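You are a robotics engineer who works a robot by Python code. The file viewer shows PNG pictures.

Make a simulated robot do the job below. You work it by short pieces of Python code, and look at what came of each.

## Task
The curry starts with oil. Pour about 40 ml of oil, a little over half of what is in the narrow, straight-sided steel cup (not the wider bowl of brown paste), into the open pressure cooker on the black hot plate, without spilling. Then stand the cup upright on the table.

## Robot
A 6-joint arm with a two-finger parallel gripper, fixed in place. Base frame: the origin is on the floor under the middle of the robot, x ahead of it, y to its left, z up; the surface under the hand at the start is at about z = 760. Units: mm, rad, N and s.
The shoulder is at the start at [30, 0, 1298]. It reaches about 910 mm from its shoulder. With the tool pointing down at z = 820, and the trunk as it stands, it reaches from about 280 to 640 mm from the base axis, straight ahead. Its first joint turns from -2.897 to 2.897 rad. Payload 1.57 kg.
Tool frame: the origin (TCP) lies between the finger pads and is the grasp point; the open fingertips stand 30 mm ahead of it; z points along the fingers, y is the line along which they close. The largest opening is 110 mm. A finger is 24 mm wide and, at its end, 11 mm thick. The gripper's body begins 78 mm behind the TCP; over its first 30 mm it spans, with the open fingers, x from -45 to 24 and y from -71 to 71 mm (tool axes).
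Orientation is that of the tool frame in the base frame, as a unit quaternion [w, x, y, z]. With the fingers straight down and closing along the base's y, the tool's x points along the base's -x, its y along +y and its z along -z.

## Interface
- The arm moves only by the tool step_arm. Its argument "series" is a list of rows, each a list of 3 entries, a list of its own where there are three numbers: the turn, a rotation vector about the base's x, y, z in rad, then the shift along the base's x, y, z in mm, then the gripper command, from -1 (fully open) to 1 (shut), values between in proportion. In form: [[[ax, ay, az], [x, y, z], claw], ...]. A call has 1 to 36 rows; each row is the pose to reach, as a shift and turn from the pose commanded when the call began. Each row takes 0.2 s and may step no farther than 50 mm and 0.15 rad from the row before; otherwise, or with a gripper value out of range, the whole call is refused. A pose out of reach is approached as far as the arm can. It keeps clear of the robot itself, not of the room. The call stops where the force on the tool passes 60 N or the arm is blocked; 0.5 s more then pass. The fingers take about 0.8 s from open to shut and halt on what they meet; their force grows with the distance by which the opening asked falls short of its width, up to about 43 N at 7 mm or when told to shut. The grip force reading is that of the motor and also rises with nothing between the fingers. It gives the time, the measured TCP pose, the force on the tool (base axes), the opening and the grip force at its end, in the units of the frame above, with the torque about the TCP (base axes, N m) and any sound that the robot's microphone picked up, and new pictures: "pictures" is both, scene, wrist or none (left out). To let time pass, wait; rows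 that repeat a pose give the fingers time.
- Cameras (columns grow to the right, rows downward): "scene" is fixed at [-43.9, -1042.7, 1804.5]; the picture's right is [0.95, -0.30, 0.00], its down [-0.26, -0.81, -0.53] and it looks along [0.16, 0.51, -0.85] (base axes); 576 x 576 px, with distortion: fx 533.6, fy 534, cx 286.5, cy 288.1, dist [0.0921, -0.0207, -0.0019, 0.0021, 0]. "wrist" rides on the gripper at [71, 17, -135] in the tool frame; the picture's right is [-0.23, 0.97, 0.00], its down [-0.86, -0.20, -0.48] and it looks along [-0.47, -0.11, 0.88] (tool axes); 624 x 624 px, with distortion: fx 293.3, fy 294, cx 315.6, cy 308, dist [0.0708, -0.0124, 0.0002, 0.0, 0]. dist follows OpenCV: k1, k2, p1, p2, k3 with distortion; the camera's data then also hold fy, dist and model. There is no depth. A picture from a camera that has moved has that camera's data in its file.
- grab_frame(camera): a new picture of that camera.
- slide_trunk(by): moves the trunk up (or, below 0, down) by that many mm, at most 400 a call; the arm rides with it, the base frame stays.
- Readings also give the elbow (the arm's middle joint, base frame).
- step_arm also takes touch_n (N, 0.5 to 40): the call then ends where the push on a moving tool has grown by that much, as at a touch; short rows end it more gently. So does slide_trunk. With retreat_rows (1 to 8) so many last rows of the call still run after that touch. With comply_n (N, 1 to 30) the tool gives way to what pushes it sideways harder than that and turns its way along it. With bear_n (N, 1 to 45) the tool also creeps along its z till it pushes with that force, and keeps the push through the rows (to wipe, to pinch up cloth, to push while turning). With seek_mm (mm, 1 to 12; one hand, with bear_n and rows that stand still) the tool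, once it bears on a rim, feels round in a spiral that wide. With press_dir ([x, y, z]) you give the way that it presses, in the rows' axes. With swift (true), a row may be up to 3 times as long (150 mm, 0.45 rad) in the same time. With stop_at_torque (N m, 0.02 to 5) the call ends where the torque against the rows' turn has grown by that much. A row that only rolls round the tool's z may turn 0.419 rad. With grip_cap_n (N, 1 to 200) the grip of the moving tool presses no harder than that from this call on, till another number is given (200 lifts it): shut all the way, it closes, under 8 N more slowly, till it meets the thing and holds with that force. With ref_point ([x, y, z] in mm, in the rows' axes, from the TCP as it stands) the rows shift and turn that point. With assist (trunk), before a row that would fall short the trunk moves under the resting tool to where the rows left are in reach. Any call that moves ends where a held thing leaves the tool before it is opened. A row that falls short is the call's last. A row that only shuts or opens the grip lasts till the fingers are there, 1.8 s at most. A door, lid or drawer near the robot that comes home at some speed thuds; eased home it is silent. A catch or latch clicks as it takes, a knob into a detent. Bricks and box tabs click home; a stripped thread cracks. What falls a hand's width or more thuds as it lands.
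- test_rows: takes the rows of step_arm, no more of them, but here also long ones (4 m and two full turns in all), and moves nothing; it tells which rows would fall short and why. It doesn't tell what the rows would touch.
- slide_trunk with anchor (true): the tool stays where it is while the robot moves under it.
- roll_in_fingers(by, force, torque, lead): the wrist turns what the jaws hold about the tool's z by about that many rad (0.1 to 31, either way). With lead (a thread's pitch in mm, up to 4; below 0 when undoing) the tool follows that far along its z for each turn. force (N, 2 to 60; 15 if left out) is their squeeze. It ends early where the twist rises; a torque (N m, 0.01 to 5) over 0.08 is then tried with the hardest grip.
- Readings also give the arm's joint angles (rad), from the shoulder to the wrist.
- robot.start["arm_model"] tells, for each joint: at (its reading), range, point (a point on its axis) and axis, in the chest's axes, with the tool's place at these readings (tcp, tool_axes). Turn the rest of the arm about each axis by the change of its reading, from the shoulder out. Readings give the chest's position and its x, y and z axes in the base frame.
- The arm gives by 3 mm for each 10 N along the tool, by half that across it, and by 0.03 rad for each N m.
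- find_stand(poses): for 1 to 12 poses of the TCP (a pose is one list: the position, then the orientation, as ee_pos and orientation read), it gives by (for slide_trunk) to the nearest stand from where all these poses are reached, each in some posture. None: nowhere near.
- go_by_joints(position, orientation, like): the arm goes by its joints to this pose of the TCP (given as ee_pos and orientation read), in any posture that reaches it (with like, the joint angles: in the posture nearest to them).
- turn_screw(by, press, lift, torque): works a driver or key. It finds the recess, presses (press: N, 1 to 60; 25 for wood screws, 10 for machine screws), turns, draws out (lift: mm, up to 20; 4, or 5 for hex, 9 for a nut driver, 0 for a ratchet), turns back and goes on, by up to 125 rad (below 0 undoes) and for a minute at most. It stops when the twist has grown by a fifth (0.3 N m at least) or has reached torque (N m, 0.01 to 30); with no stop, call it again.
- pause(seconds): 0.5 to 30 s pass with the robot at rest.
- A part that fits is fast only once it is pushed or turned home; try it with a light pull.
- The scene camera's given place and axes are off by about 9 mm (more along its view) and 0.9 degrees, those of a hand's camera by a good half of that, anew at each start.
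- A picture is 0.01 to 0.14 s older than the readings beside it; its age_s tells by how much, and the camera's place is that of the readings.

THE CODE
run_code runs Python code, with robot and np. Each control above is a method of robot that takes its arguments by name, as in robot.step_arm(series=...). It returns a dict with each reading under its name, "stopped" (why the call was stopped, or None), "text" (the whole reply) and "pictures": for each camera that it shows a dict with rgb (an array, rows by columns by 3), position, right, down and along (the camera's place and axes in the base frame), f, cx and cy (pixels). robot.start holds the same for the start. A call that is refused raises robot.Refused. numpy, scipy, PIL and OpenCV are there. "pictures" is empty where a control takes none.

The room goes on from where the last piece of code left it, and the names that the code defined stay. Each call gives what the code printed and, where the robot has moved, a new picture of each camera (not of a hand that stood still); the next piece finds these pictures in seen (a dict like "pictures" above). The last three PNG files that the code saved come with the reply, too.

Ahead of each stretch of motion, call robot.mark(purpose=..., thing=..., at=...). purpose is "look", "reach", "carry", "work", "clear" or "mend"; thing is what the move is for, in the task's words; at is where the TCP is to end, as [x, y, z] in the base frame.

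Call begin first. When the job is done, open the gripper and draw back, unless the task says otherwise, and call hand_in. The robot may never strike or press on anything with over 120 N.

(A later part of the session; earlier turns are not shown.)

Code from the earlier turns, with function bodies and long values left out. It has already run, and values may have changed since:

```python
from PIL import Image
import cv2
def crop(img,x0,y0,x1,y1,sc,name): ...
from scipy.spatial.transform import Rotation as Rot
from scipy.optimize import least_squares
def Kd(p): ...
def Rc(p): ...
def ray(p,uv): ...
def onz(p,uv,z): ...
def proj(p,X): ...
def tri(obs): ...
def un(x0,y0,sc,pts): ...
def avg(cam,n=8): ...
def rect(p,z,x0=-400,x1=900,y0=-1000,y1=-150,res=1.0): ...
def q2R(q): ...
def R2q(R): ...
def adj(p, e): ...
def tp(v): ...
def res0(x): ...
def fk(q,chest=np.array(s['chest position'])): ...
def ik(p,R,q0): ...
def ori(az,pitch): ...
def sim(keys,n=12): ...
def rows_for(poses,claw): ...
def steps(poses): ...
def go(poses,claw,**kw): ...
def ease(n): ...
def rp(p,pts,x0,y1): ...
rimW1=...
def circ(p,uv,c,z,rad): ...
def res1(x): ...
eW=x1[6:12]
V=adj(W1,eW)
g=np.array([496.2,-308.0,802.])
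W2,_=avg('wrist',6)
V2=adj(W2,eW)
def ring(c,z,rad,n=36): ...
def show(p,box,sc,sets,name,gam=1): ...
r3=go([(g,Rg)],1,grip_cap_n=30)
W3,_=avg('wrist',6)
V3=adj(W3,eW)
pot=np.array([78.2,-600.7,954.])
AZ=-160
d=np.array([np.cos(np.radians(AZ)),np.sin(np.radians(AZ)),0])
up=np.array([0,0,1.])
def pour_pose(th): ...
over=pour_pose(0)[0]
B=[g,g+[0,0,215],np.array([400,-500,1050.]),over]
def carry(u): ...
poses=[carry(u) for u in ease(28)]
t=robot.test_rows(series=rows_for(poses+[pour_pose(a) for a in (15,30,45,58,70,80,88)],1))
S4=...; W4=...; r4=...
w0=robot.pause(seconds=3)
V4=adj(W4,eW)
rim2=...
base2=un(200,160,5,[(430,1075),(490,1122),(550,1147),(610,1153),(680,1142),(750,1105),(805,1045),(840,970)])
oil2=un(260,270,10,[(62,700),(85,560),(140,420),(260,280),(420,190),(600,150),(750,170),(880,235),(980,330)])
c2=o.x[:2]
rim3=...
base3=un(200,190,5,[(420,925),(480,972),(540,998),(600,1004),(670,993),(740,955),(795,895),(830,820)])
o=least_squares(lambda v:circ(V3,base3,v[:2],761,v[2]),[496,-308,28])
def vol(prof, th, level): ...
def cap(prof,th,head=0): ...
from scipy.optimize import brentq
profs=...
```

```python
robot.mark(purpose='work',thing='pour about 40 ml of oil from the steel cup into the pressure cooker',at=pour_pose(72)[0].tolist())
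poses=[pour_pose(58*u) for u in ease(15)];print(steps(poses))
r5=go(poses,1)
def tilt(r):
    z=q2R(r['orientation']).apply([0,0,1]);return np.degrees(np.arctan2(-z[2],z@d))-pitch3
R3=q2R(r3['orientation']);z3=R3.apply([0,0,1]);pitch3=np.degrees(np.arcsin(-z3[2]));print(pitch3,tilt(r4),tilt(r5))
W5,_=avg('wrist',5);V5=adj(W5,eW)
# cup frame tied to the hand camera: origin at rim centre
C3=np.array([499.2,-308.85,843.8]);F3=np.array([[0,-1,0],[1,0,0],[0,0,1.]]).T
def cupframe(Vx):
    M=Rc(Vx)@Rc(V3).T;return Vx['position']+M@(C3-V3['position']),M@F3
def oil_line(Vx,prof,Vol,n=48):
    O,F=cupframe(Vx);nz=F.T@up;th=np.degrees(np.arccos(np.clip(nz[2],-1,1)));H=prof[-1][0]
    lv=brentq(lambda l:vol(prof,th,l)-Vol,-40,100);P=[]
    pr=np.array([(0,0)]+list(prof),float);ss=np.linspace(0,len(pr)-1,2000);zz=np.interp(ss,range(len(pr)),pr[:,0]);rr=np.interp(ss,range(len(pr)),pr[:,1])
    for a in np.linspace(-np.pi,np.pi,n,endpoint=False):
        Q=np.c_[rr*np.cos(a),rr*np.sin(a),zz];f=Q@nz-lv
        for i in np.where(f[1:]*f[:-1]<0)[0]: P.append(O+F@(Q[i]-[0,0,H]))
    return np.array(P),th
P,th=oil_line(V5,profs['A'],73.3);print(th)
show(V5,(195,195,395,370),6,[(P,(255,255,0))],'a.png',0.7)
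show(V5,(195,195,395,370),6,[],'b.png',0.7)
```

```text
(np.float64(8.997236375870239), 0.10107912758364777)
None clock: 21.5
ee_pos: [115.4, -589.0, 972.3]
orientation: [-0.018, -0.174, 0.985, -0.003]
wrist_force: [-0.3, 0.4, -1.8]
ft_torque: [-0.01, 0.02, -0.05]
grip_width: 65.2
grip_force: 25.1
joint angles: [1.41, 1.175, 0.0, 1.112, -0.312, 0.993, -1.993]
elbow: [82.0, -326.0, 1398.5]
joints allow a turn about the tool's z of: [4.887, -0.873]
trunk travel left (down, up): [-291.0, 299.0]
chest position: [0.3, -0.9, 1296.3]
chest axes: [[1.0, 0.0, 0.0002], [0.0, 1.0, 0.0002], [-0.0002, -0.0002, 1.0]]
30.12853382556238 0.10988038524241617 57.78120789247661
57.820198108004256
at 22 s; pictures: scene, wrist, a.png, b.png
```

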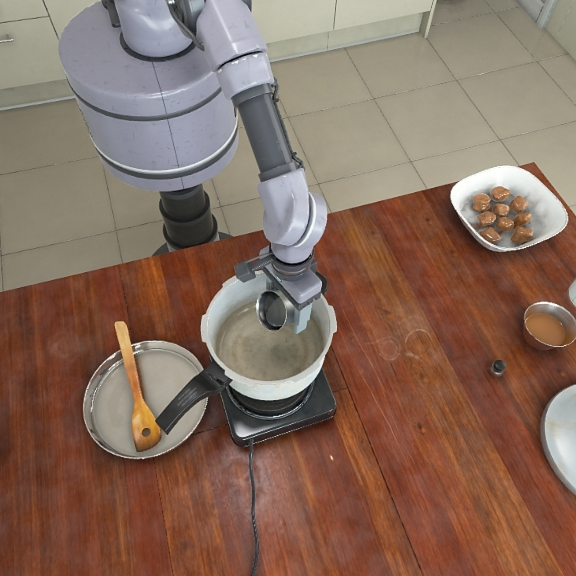

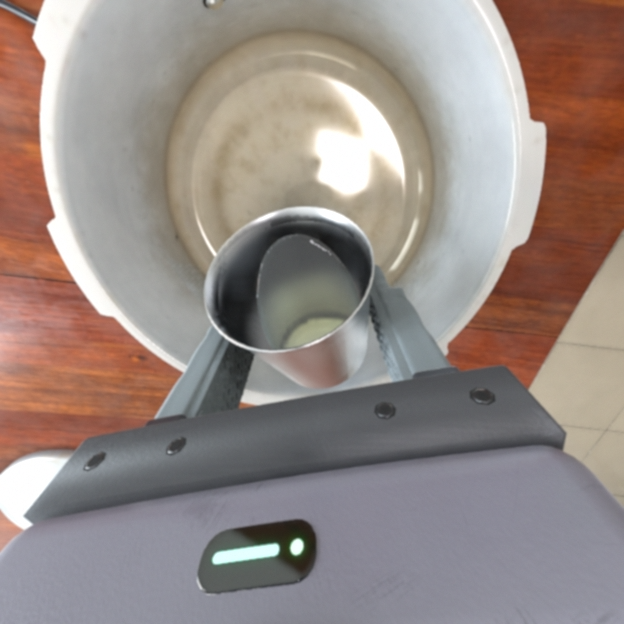

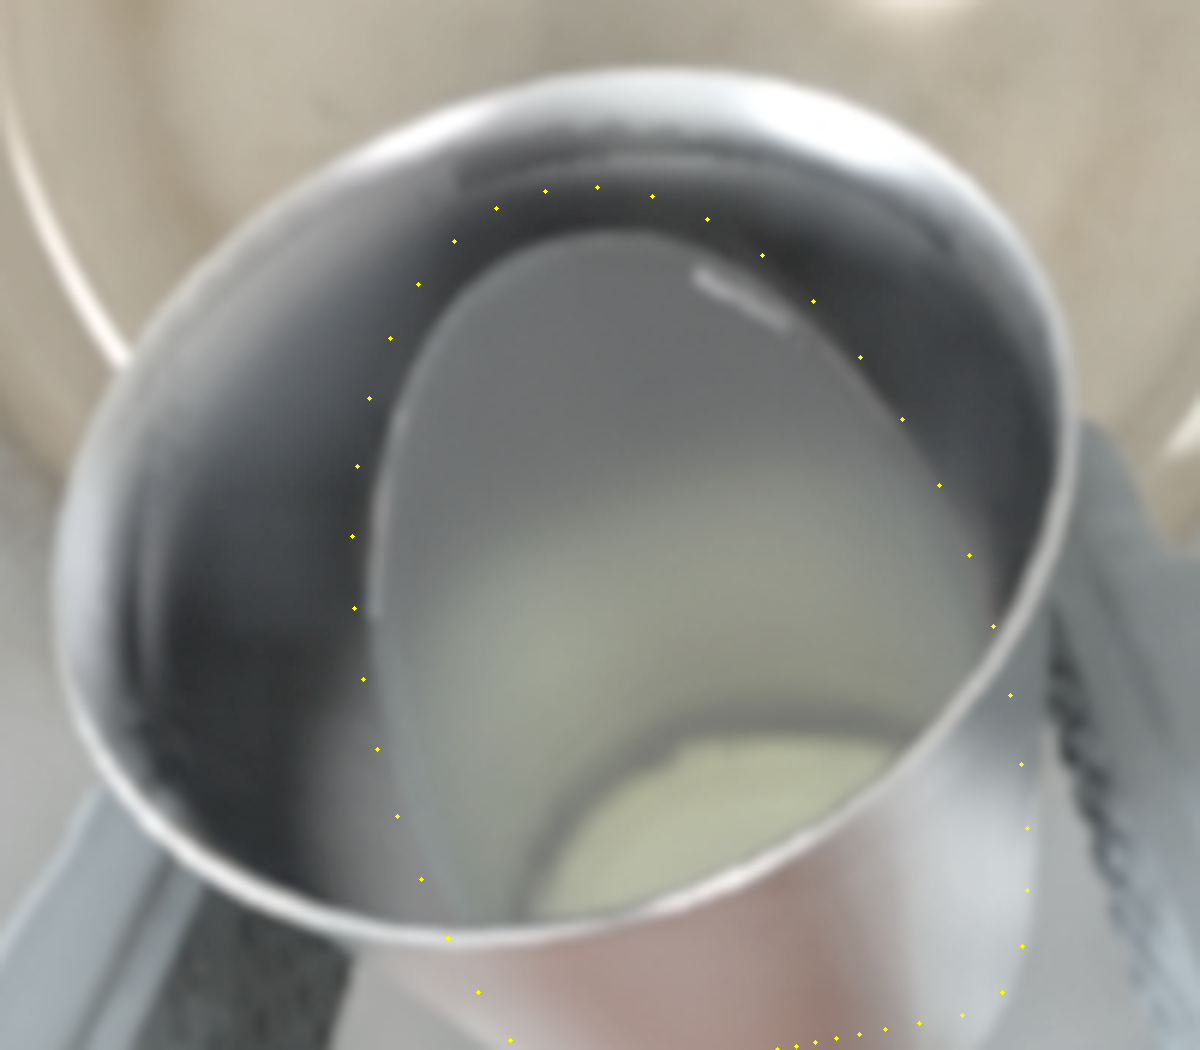

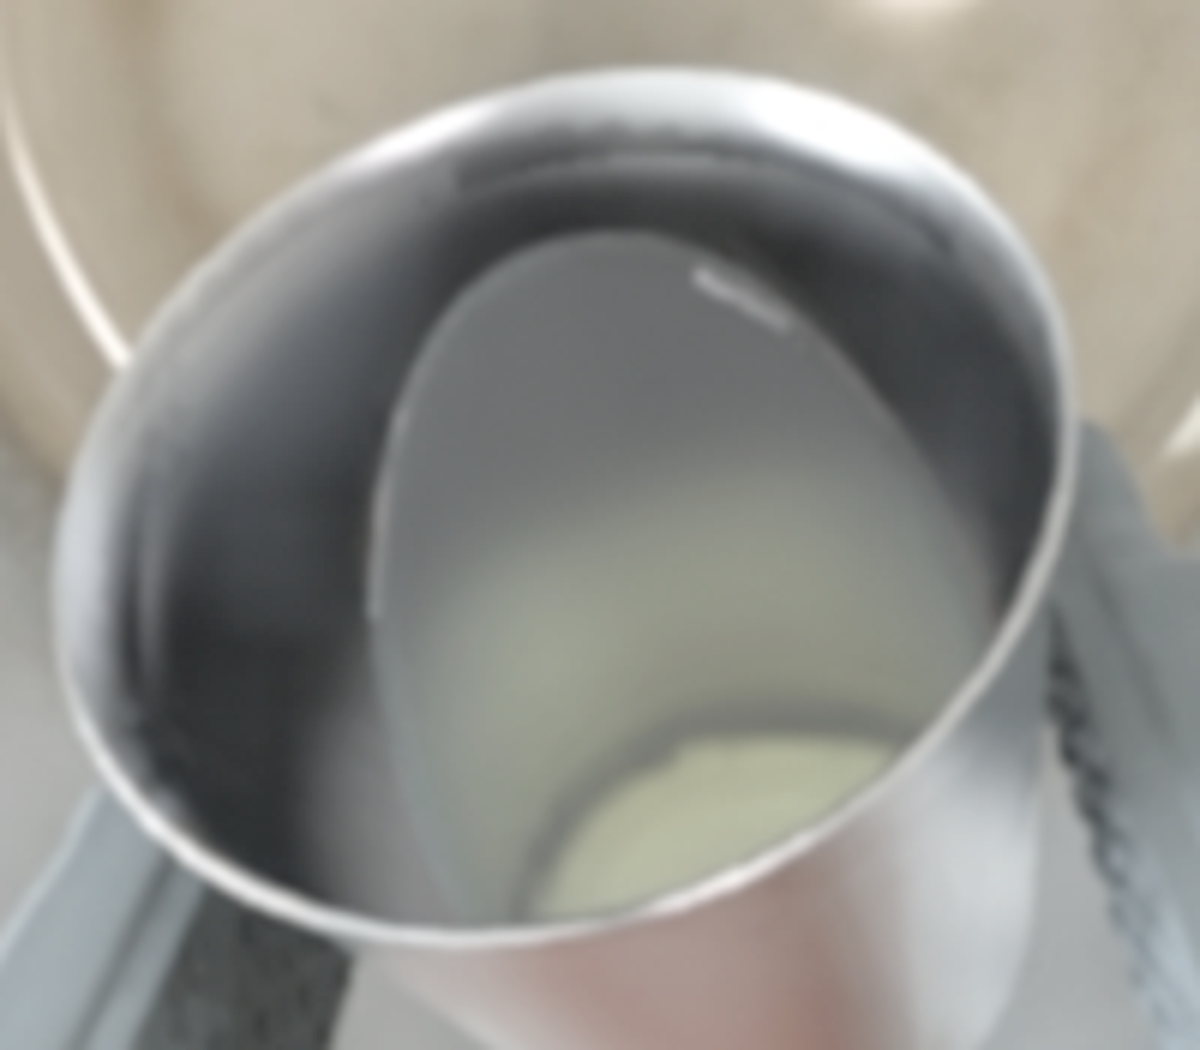

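```python
oil5=un(195,195,6,[(445,890),(400,780),(376,680),(367,590),(374,490),(400,390),(450,305),(520,250),(610,229),(690,247),(780,298),(850,365),(915,450),(970,540)])
oil4=un(195,195,5,[(352,720),(362,645),(405,562),(480,495),(560,463),(630,454),(700,463),(770,495),(810,530)])
def mk(v):
    H,rb,rt=v[:3];return [(0,rb-3.5),(1.2,rb-1.3),(4,rb),(H-5,rt),(H,rt+2.2)]
def line_res(Vx,uv,prof,Vol,off=(0,0)):
    O,F=cupframe(Vx);F=F@Rot.from_rotvec([off[0],off[1],0]).as_matrix()
    nz=F.T@up;th=np.degrees(np.arccos(np.clip(nz[2],-1,1)));H=prof[-1][0]
    lv=brentq(lambda l:vol(prof,max(th,1.0),l)-Vol,-40,100)
    Ob=O-F[:,2]*H;Q=(onz(Vx,uv,Ob[2]+lv)-Ob)@F
    return np.linalg.norm(Q[:,:2],axis=1)-np.interp(Q[:,2],*np.array(prof).T)
def res2(v):
    p=mk(v)
    return np.r_[line_res(V4,oil4,p,v[3],v[4:6])/.4,line_res(V5,oil5,p,v[3],v[4:6])/.4,(v[0]-83)/1.5,(v[1]-28.7)/1,(v[2]-32.7)/.8,v[4]/.015,v[5]/.008]
o=least_squares(res2,[83,28.5,32.5,70,0,0],diff_step=None,x_scale=[1,1,1,2,.01,.01]);v2=o.x;print(v2,o.fun.round(1));print(np.sqrt(np.diag(np.linalg.inv(o.jac.T@o.jac))))
p=mk(v2);V0=v2[3]
print([ 'head %.1f: start %.1f, 40ml %.1f'%(hd,brentq(lambda a:cap(p,a,hd)-V0,30,85)-np.degrees(v2[5]),brentq(lambda a:cap(p,a,hd)-V0+40,30,86)-np.degrees(v2[5])) for hd in(0,1,2)])
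```

```text
[82.516 29.208 31.834 68.238 -0.016 -0.013] [-0.3 -0.2  0.3  0.7  0.1 -0.  -0.1 -0.1 -0.2 -1.2  0.1  0.6  0.7  0.2 -0.1 -0.4 -0.6 -0.4 -0.5 -0.3 -0.3 -0.   1.3 -0.3  0.5 -1.1 -1.1 -1.7]
[1.415 0.335 0.562 3.828 0.003 0.006]
['head 0.0: start 62.2, 40ml 73.6', 'head 1.0: start 63.2, 40ml 74.9', 'head 2.0: start 64.3, 40ml 76.2']
at 22 s; pictures: none, as the robot has not moved
```

```python
poses=[pour_pose(58+15*u) for u in ease(14)];print(steps(poses))
r6=go(poses,1)
crop(r6['pictures']['wrist']['rgb'],150,20,450,370,3,'c.png')
w1=robot.pause(seconds=2);print(w1['text'],tilt(w1))
W6,_=avg('wrist',2);V6=adj(W6,eW)
P,th=oil_line(V6,mk(v2),V0-40);print(th)
show(V6,(195,195,395,370),6,[(P,(255,255,0))],'a.png',0.7)
show(V6,(195,195,395,370),6,[],'b.png',0.7)
```

```text
(np.float64(1.5445616872912196), 0.027859118526731622)
None clock: 25.2
ee_pos: [112.1, -591.3, 987.0]
orientation: [0.114, -0.173, 0.978, 0.021]
wrist_force: [-0.3, 0.0, -2.2]
ft_torque: [0.0, 0.04, 0.0]
grip_width: 65.2
grip_force: 25.0
joint angles: [1.52, 1.213, 0.0, 0.998, -0.07, 1.194, -2.344]
elbow: [45.9, -333.5, 1386.8]
joints allow a turn about the tool's z of: [5.236, -0.524]
trunk travel left (down, up): [-291.0, 299.0]
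chest position: [0.4, -1.1, 1296.3]
chest axes: [[1.0, 0.0, 0.0001], [0.0, 1.0, 0.0003], [-0.0001, -0.0003, 1.0]]
clock: 27.5
ee_pos: [112.2, -591.2, 987.2]
orientation: [0.113, -0.173, 0.978, 0.021]
wrist_force: [0.8, 0.3, -1.0]
mean force: [0.29, 0.06, -0.98]
ft_torque: [-0.01, 0.02, -0.01]
grip_width: 65.2
grip_force: 25.2
joint angles: [1.52, 1.213, 0.0, 0.998, -0.07, 1.194, -2.344]
elbow: [45.9, -333.5, 1386.8]
trunk travel left (down, up): [-291.0, 299.0]
chest position: [0.5, -0.8, 1296.3]
chest axes: [[1.0, 0.0, 0.0], [0.0, 1.0, 0.0001], [0.0, -0.0001, 1.0]] 73.0730841355292
73.07160748710936
at 28 s; pictures: scene, wrist, c.png, a.png, b.png
```

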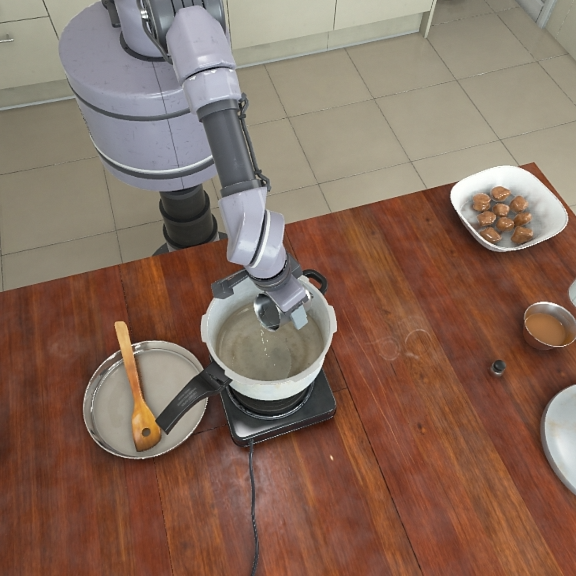

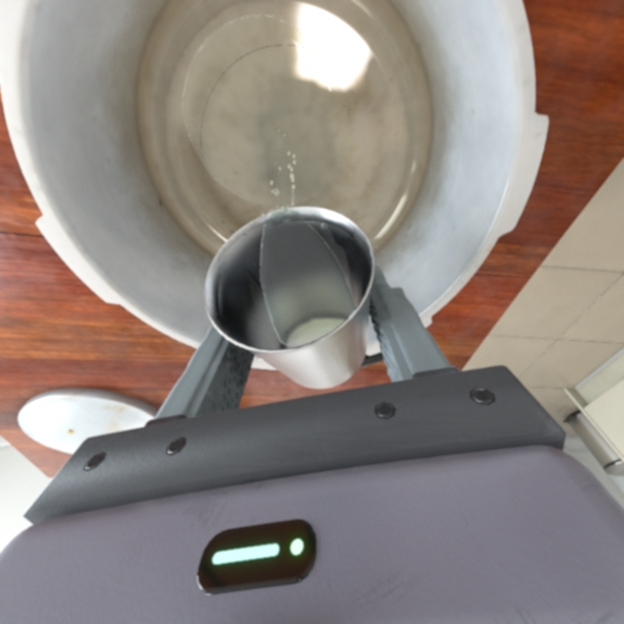

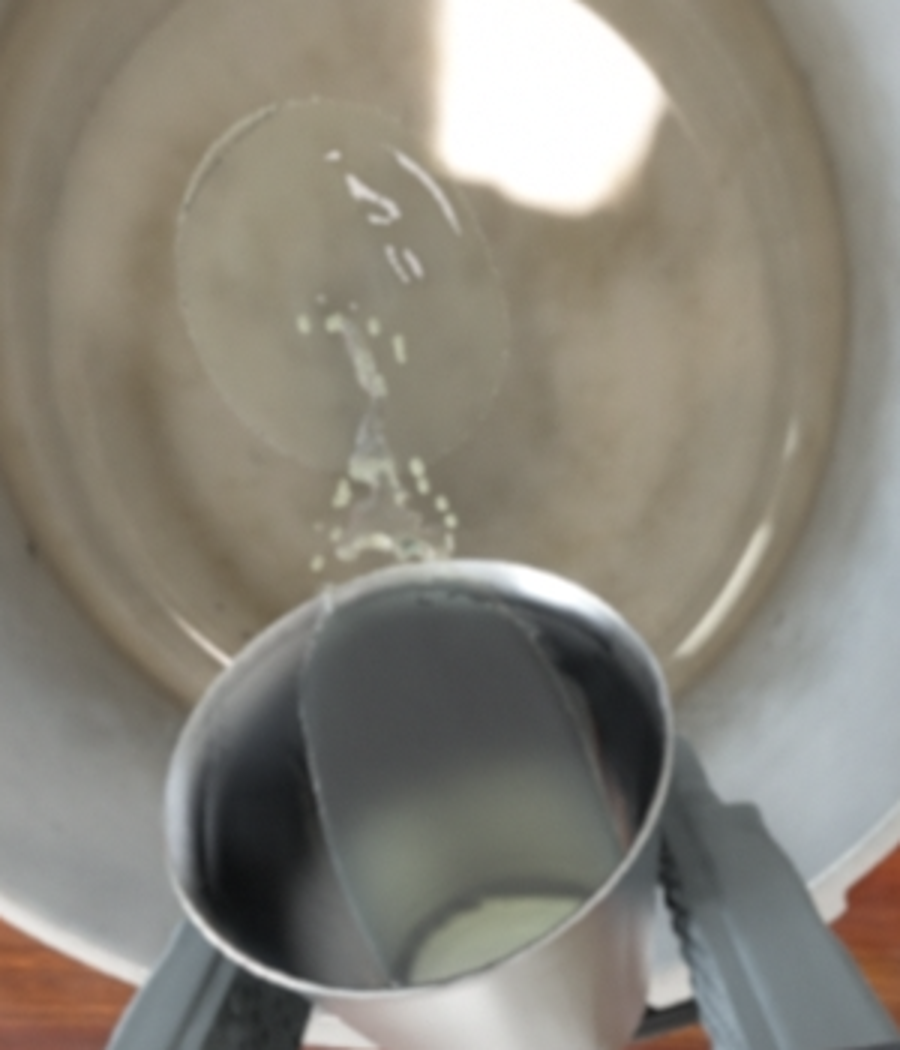

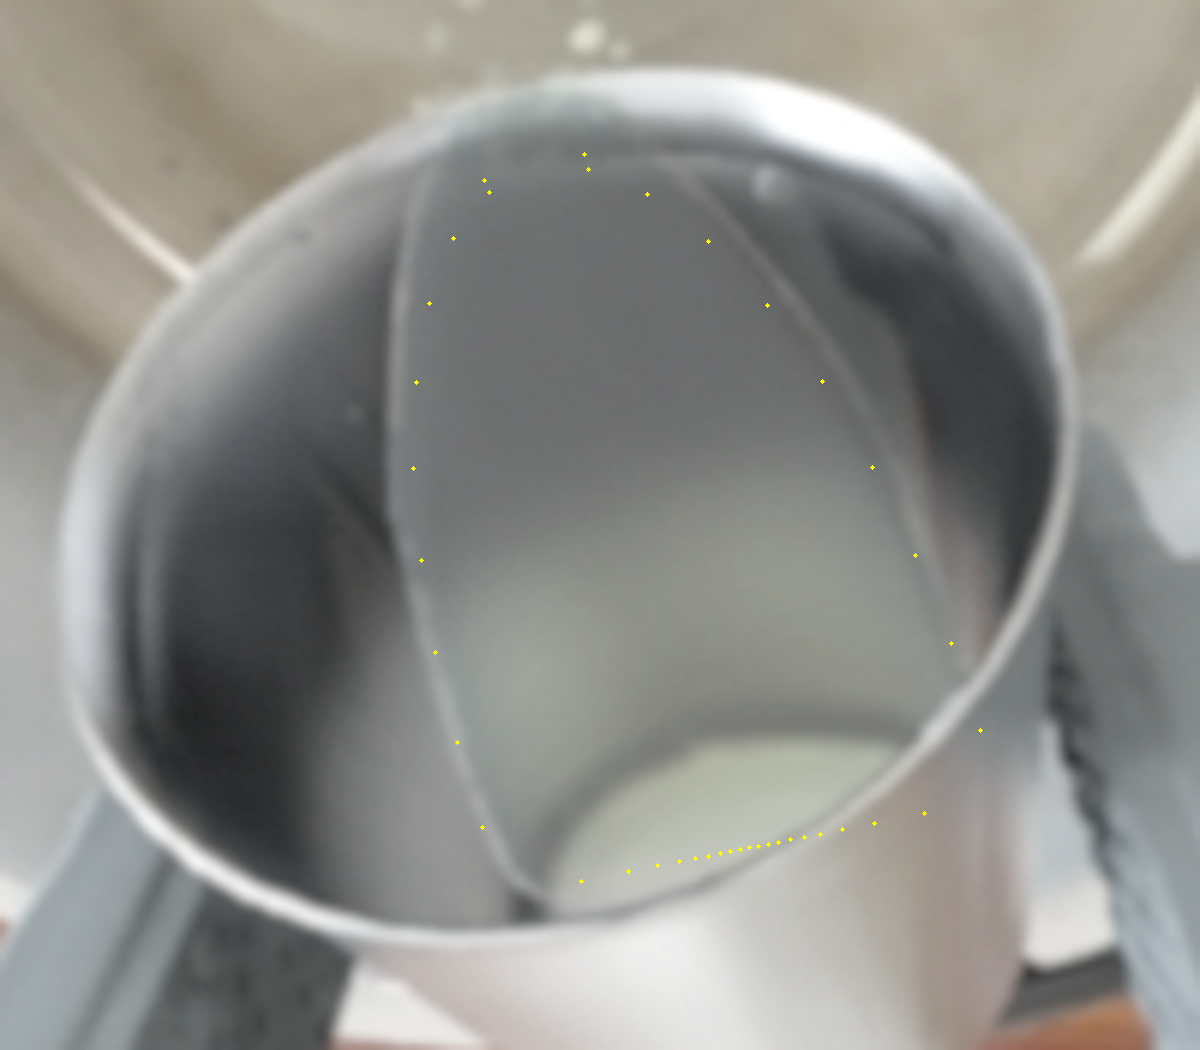

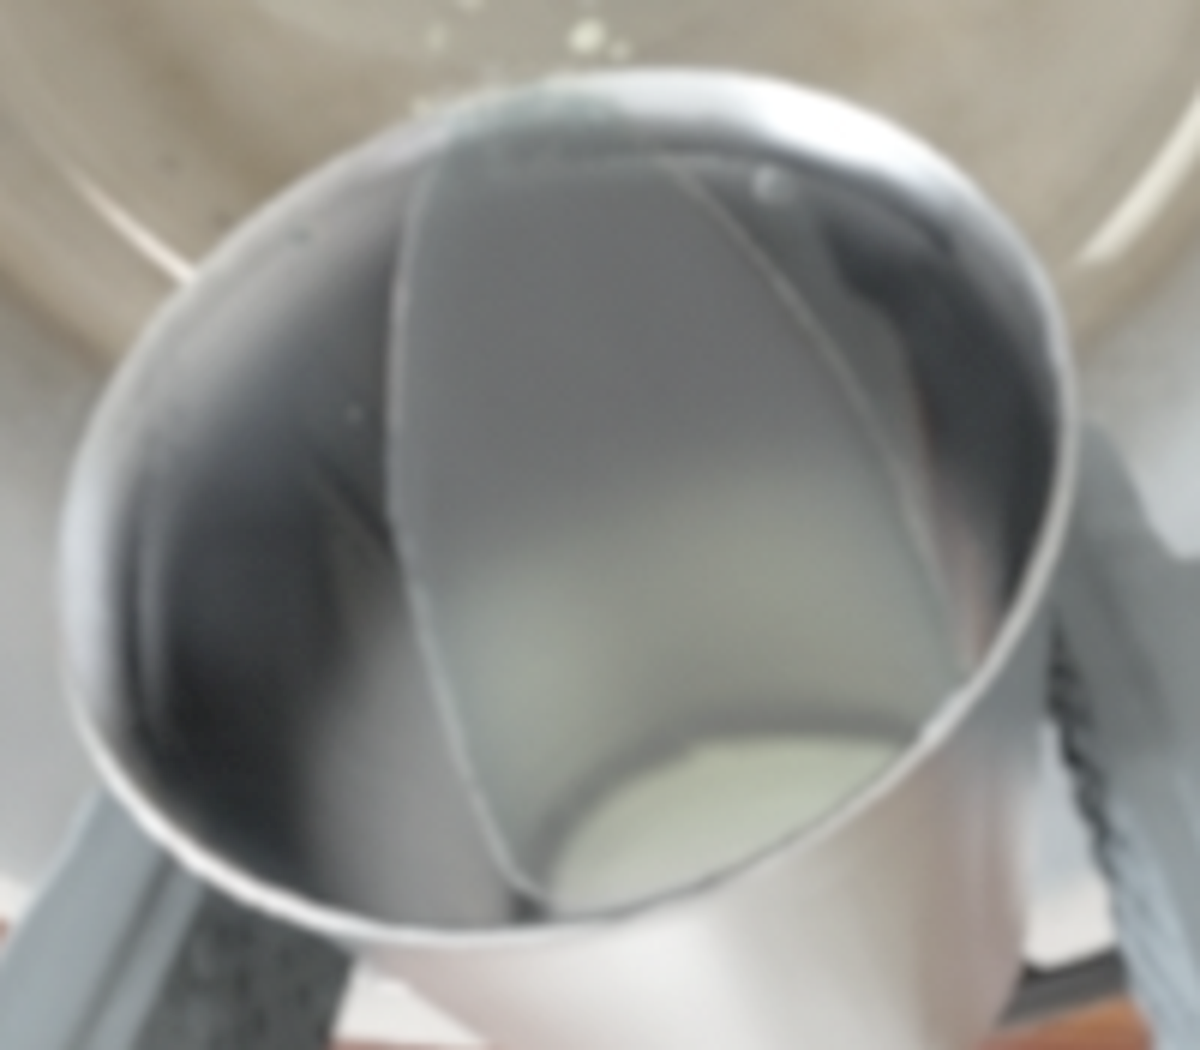

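```python
oil6=un(195,195,6,[(425,172),(398,250),(386,380),(387,500),(405,600),(432,700),(465,800),(500,865),(700,178),(760,245),(830,340),(890,440),(935,550),(968,650)])
def res3(v):
    return np.r_[res2(v),line_res(V6,oil6,mk(v),v[3]-v[6],v[4:6])/.4]
o=least_squares(res3,np.r_[v2,35],x_scale=[1,1,1,2,.01,.01,2]);v3=o.x;print(v3,o.fun.round(1));print(np.sqrt(np.diag(np.linalg.inv(o.jac.T@o.jac))))
p=mk(v3);print([(a,round(v3[3]-cap(p,a+np.degrees(v3[5])),1)) for a in (73.07,74,75,76)])
o=least_squares(lambda v:line_res(V6,oil6,mk(v2),v2[3]-v[0],v2[4:6]),[35]);print(o.x,o.fun.round(1))
W7,_=avg('wrist',1);V7=adj(W7,eW)
show(V7,(195,195,395,370),6,[(onz(V6,oil6,960),(255,255,0))],'a.png',0.7)
crop(W7['rgb'],120,0,460,280,3,'b.png')
```

```text
[82.806 29.165 32.641 66.676 -0.011 -0.023 31.184] [-0.5 -0.4  0.1  0.6  0.   0.   0.1  0.1  0.1 -1.2  0.1  0.6  0.7  0.3  0.1 -0.2 -0.4 -0.3 -0.4 -0.4 -0.4 -0.1  1.3 -0.1  0.5 -0.1 -0.8 -2.8 -1.9  0.1 -0.
  1.1  1.   0.8  0.8 -1.5  0.2  0.   0.2  0.7 -0.2 -1. ]
[1.352 0.262 0.463 3.46  0.003 0.005 1.978]
[(73.07, np.float64(36.7)), (74, np.float64(39.3)), (75, np.float64(42.1)), (76, np.float64(44.7))]
[32.256] [-1.1  0.1  0.   0.5  0.5  0.4  0.4 -0.6  0.2  0.1  0.2  0.3 -0.1 -0.6]
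at 30 s; pictures: a.png, b.png
```

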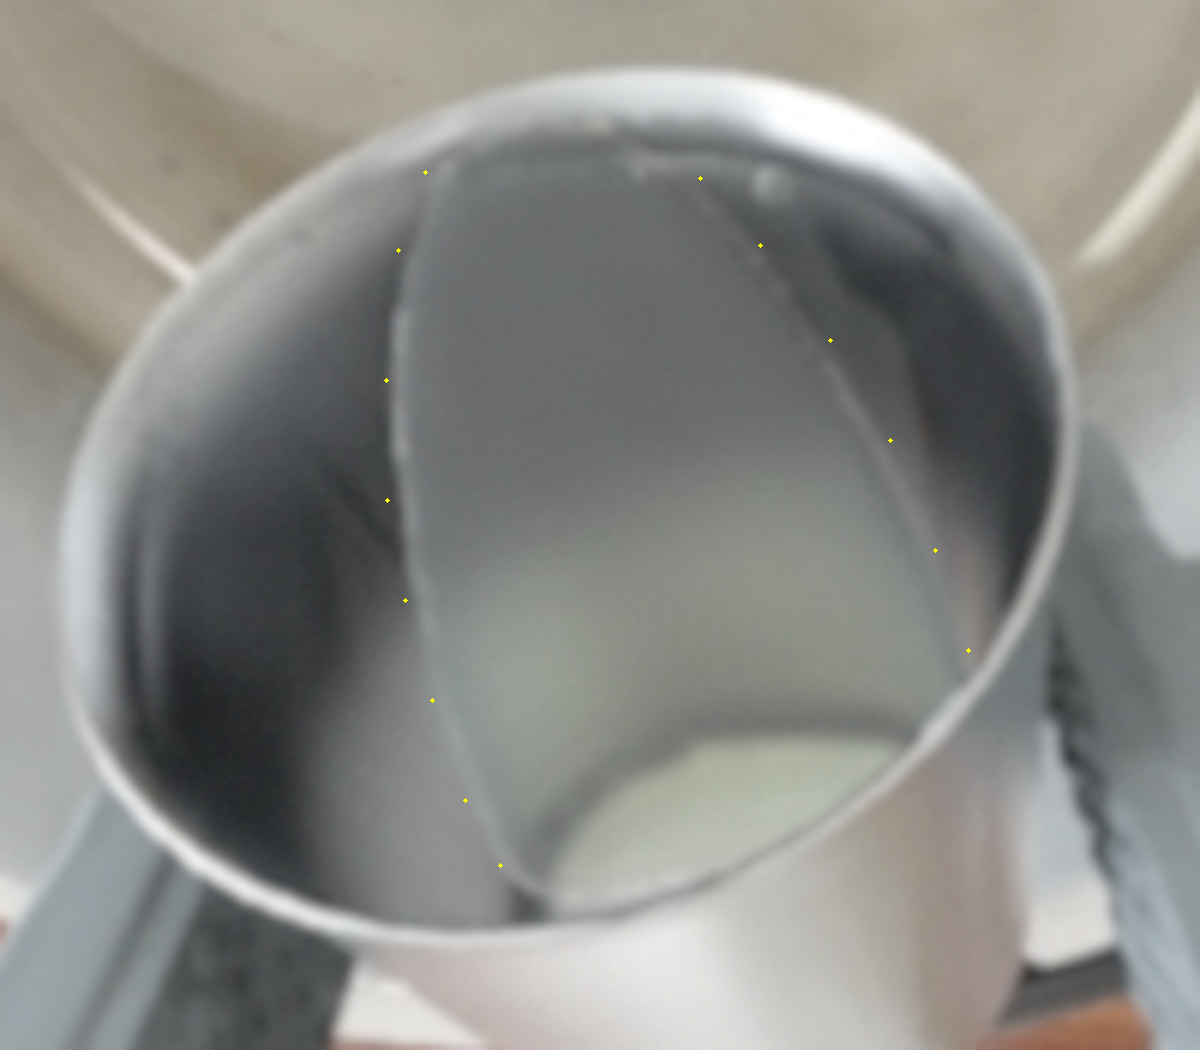

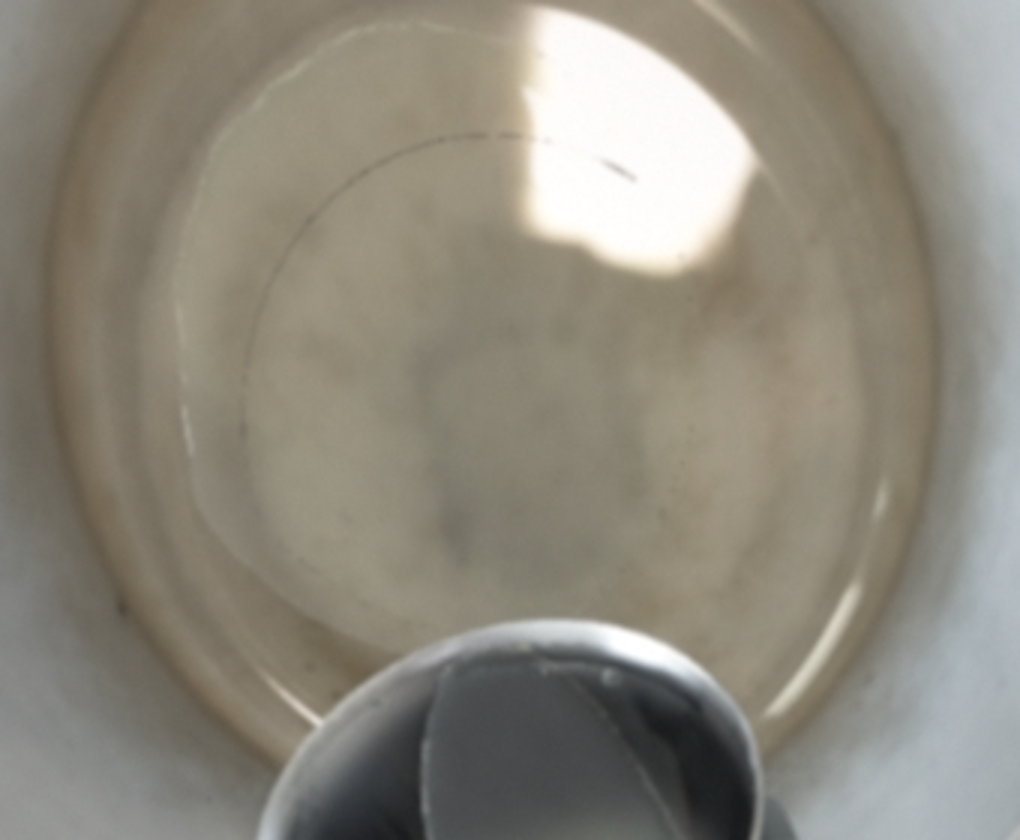

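```python
W7,_=avg('wrist',8);V7=adj(W7,eW)
def enh(p,box,sc,name,lo,hi):
    x0,y0,x1_,y1_=box;im=cv2.resize(p['rgb'][y0:y1_,x0:x1_].astype('f4'),None,fx=sc,fy=sc,interpolation=cv2.INTER_CUBIC)
    im=im+1.5*(im-cv2.GaussianBlur(im,(0,0),2.5*sc))
    Image.fromarray((np.clip((im-lo)/(hi-lo),0,1)*255).astype(np.uint8)).save(name)
enh(W7,(195,195,395,400),6,'b.png',10,200)
oil7=un(195,195,6,[(432,175),(405,260),(391,380),(397,500),(413,600),(438,700),(470,800),(503,865),(680,180),(745,250),(815,345),(880,445),(926,550),(960,655)])
def res4(v):
    return np.r_[res3(v),line_res(V7,oil7,mk(v),v[3]-v[7],v[4:6])/.4]
o=least_squares(res4,np.r_[v3,35],x_scale=[1,1,1,2,.01,.01,2,2]);v4=o.x;print(v4,o.fun.round(1));print(np.sqrt(np.diag(np.linalg.inv(o.jac.T@o.jac))))
def cup_pts(Vx,uv,v,Vol):
    prof=mk(v);O,F=cupframe(Vx);F=F@Rot.from_rotvec([v[4],v[5],0]).as_matrix()
    nz=F.T@up;th=np.degrees(np.arccos(nz[2]));lv=brentq(lambda l:vol(prof,max(th,1.0),l)-Vol,-40,100)
    Ob=O-F[:,2]*v[0];return (onz(Vx,uv,Ob[2]+lv)-Ob)@F
print(cup_pts(V7,un(195,195,6,[(503,865),(560,899),(620,896)]),v4,v4[3]-v4[7]))
```

```text
[82.8   28.916 32.727 66.014 -0.009 -0.024 30.837 33.33 ] [-0.6 -0.6 -0.1  0.4 -0.1  0.1  0.3  0.5  0.7 -1.   0.1  0.5  0.7  0.2  0.  -0.3 -0.5 -0.3 -0.5 -0.3 -0.3  0.2  1.7 -0.1  0.2  0.  -0.6 -3.1 -2.  -0.  -0.2
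  1.   1.   0.7  0.9 -1.4  0.1 -0.1  0.2  0.9  0.3 -0.3 -0.2  0.6  0.6  0.7  0.7  0.6  0.7 -1.2  0.  -0.6 -0.9 -0.1 -0.7 -1.8]
[1.343 0.239 0.409 3.328 0.002 0.004 1.919 1.966]
[[ 7.512 27.476  4.91 ]
 [ 5.29  23.078 -1.874]
 [ 4.861 16.482 -3.284]]
at 30 s; pictures: b.png
```

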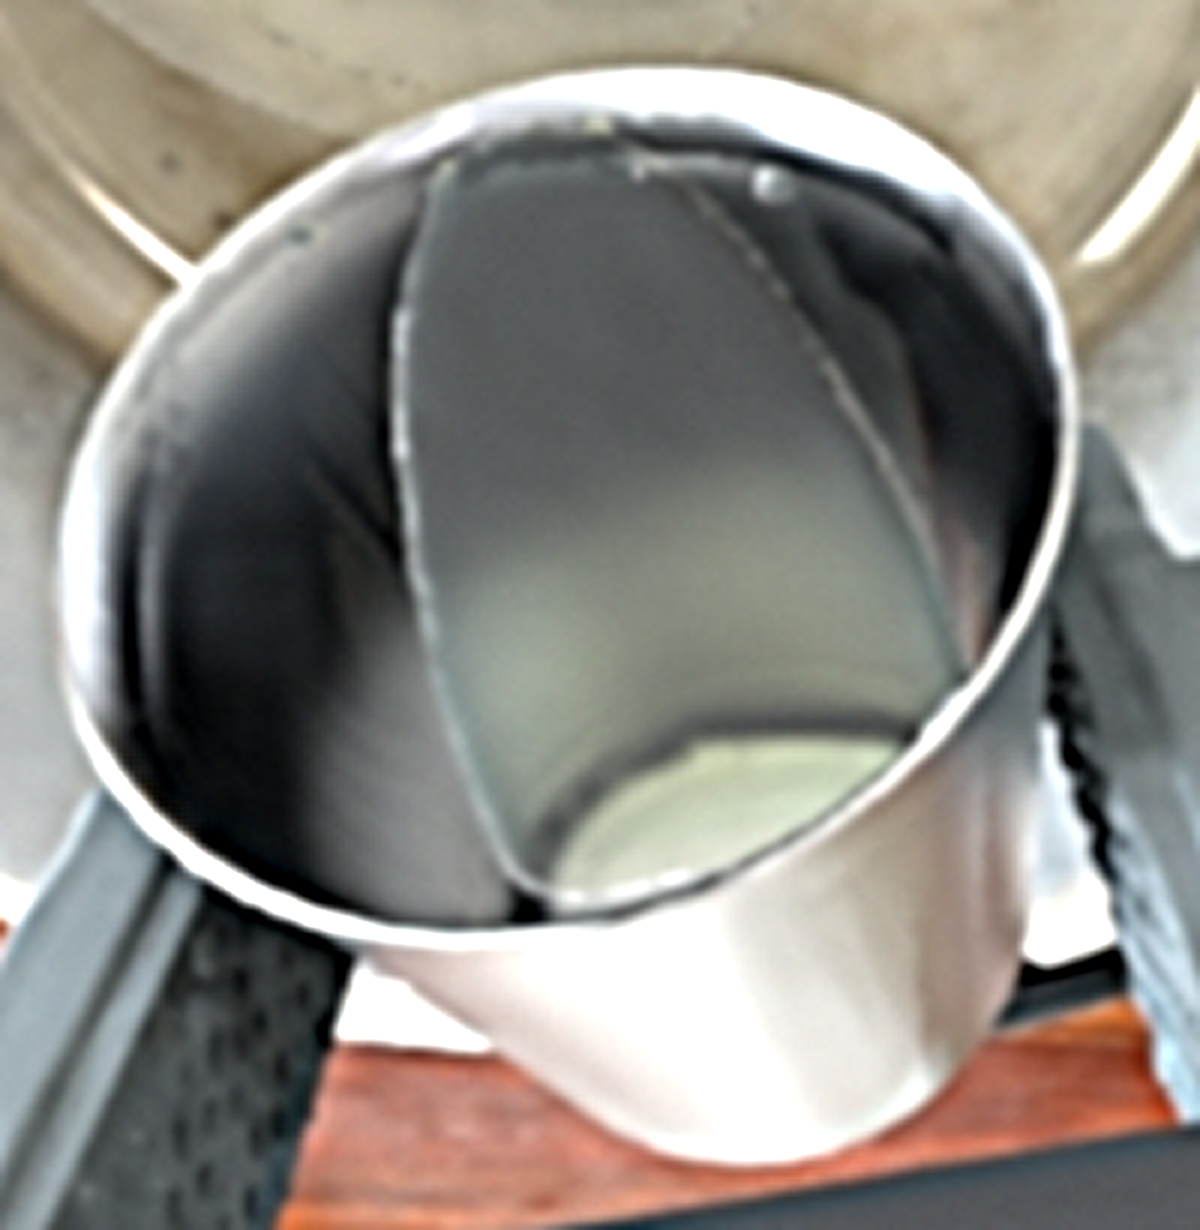

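```python
poses=[pour_pose(73+1.8*u) for u in ease(3)]
r8=go(poses,1)
w2=robot.pause(seconds=3);print(w2['mean force'],tilt(w2))
W8,_=avg('wrist',4);V8=adj(W8,eW)
show(V8,(195,195,395,370),6,[(onz(V8,oil7,960),(255,255,0))],'a.png',0.7)
enh(W8,(195,195,395,400),6,'b.png',10,200)
```

```text
None clock: 31.0
ee_pos: [111.6, -589.2, 988.6]
orientation: [0.126, -0.173, 0.977, 0.022]
wrist_force: [-0.4, -0.3, -0.6]
ft_torque: [-0.02, 0.0, -0.01]
grip_width: 65.1
grip_force: 24.4
joint angles: [1.531, 1.216, 0.0, 0.99, -0.051, 1.215, -2.375]
elbow: [42.5, -333.2, 1383.3]
joints allow a turn about the tool's z of: [5.236, -0.524]
trunk travel left (down, up): [-291.0, 299.0]
chest position: [0.6, -0.9, 1296.3]
chest axes: [[1.0, 0.0, -0.0001], [0.0, 1.0, 0.0002], [0.0001, -0.0002, 1.0]]
[-0.18, -0.08, -1.16] 74.56265367594784
at 34 s; pictures: scene, wrist, a.png, b.png
```

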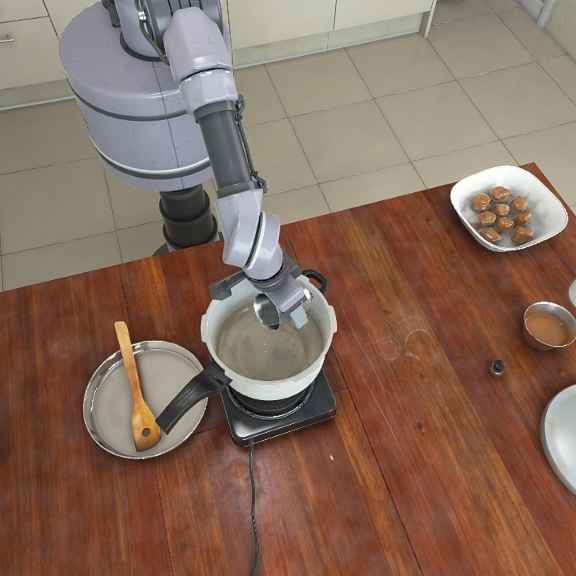

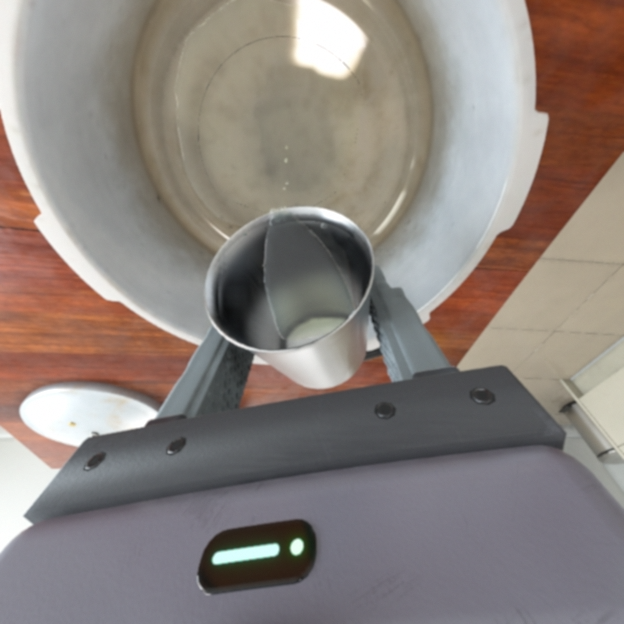

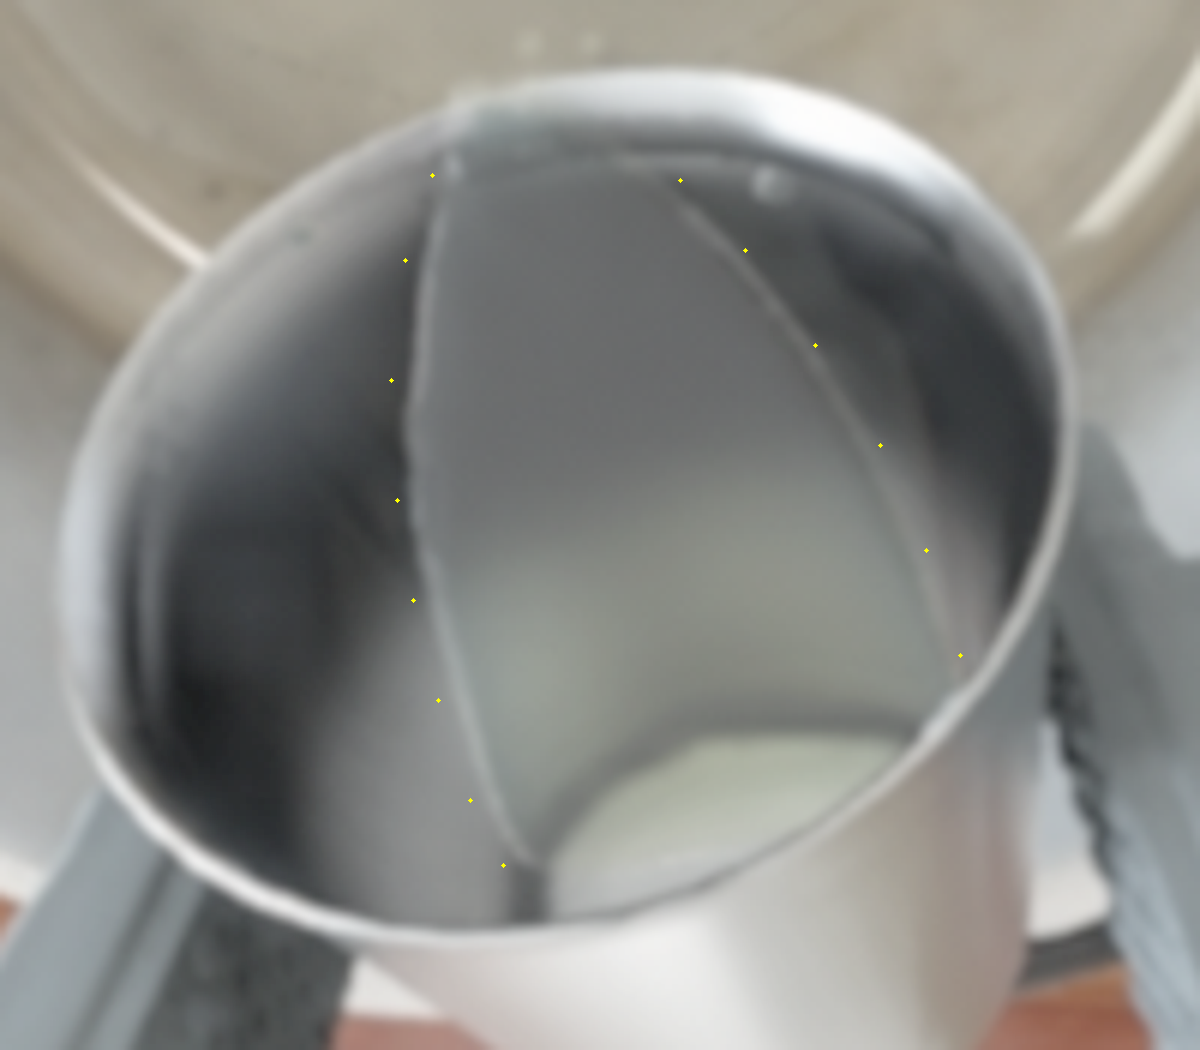

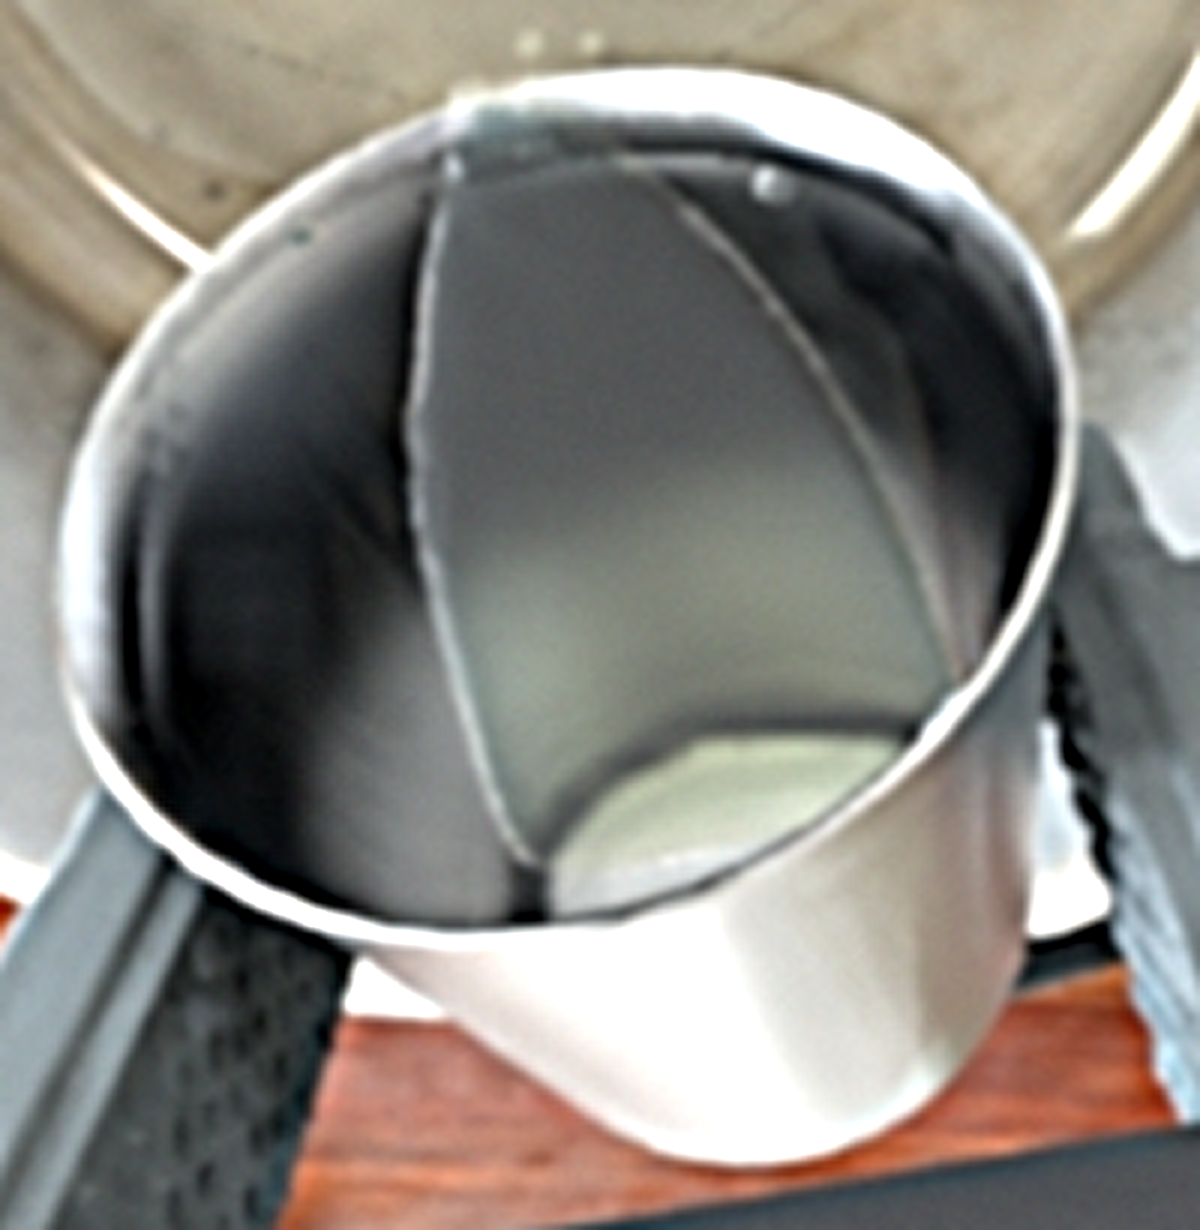

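```python
robot.mark(purpose='work',thing='end the pour: right the steel cup over the pressure cooker',at=over.tolist())
poses=[pour_pose(74.8*(1-u)) for u in ease(16)];print(steps(poses))
r9=go(poses,1)
W9,_=avg('wrist',6);V9=adj(W9,eW);S9,_=avg('scene',3)
show(V9,(255,270,370,360),10,[(onz(V9,oil4,960),(255,255,0))],'a.png',0.8)
enh(W9,(255,270,370,360),10,'b.png',30,200)
enh(W4,(255,270,370,360),10,'c.png',30,200)
```

```text
(np.float64(10.576733843100085), 0.12175375955758096)
None clock: 37.9
ee_pos: [96.8, -593.7, 1034.6]
orientation: [-0.492, -0.151, 0.853, -0.087]
wrist_force: [-0.3, -0.6, -1.1]
ft_torque: [0.0, 0.01, 0.02]
grip_width: 65.1
grip_force: 24.2
joint angles: [1.101, 1.283, 0.0, 1.093, -1.555, 1.518, -1.246]
elbow: [181.7, -303.4, 1361.4]
joints allow a turn about the tool's z of: [4.189, -1.745]
trunk travel left (down, up): [-291.0, 299.0]
chest position: [0.4, -0.8, 1296.3]
chest axes: [[1.0, 0.0, 0.0001], [0.0, 1.0, 0.0001], [-0.0001, -0.0001, 1.0]]
at 38 s; pictures: scene, wrist, a.png, b.png, c.png
```

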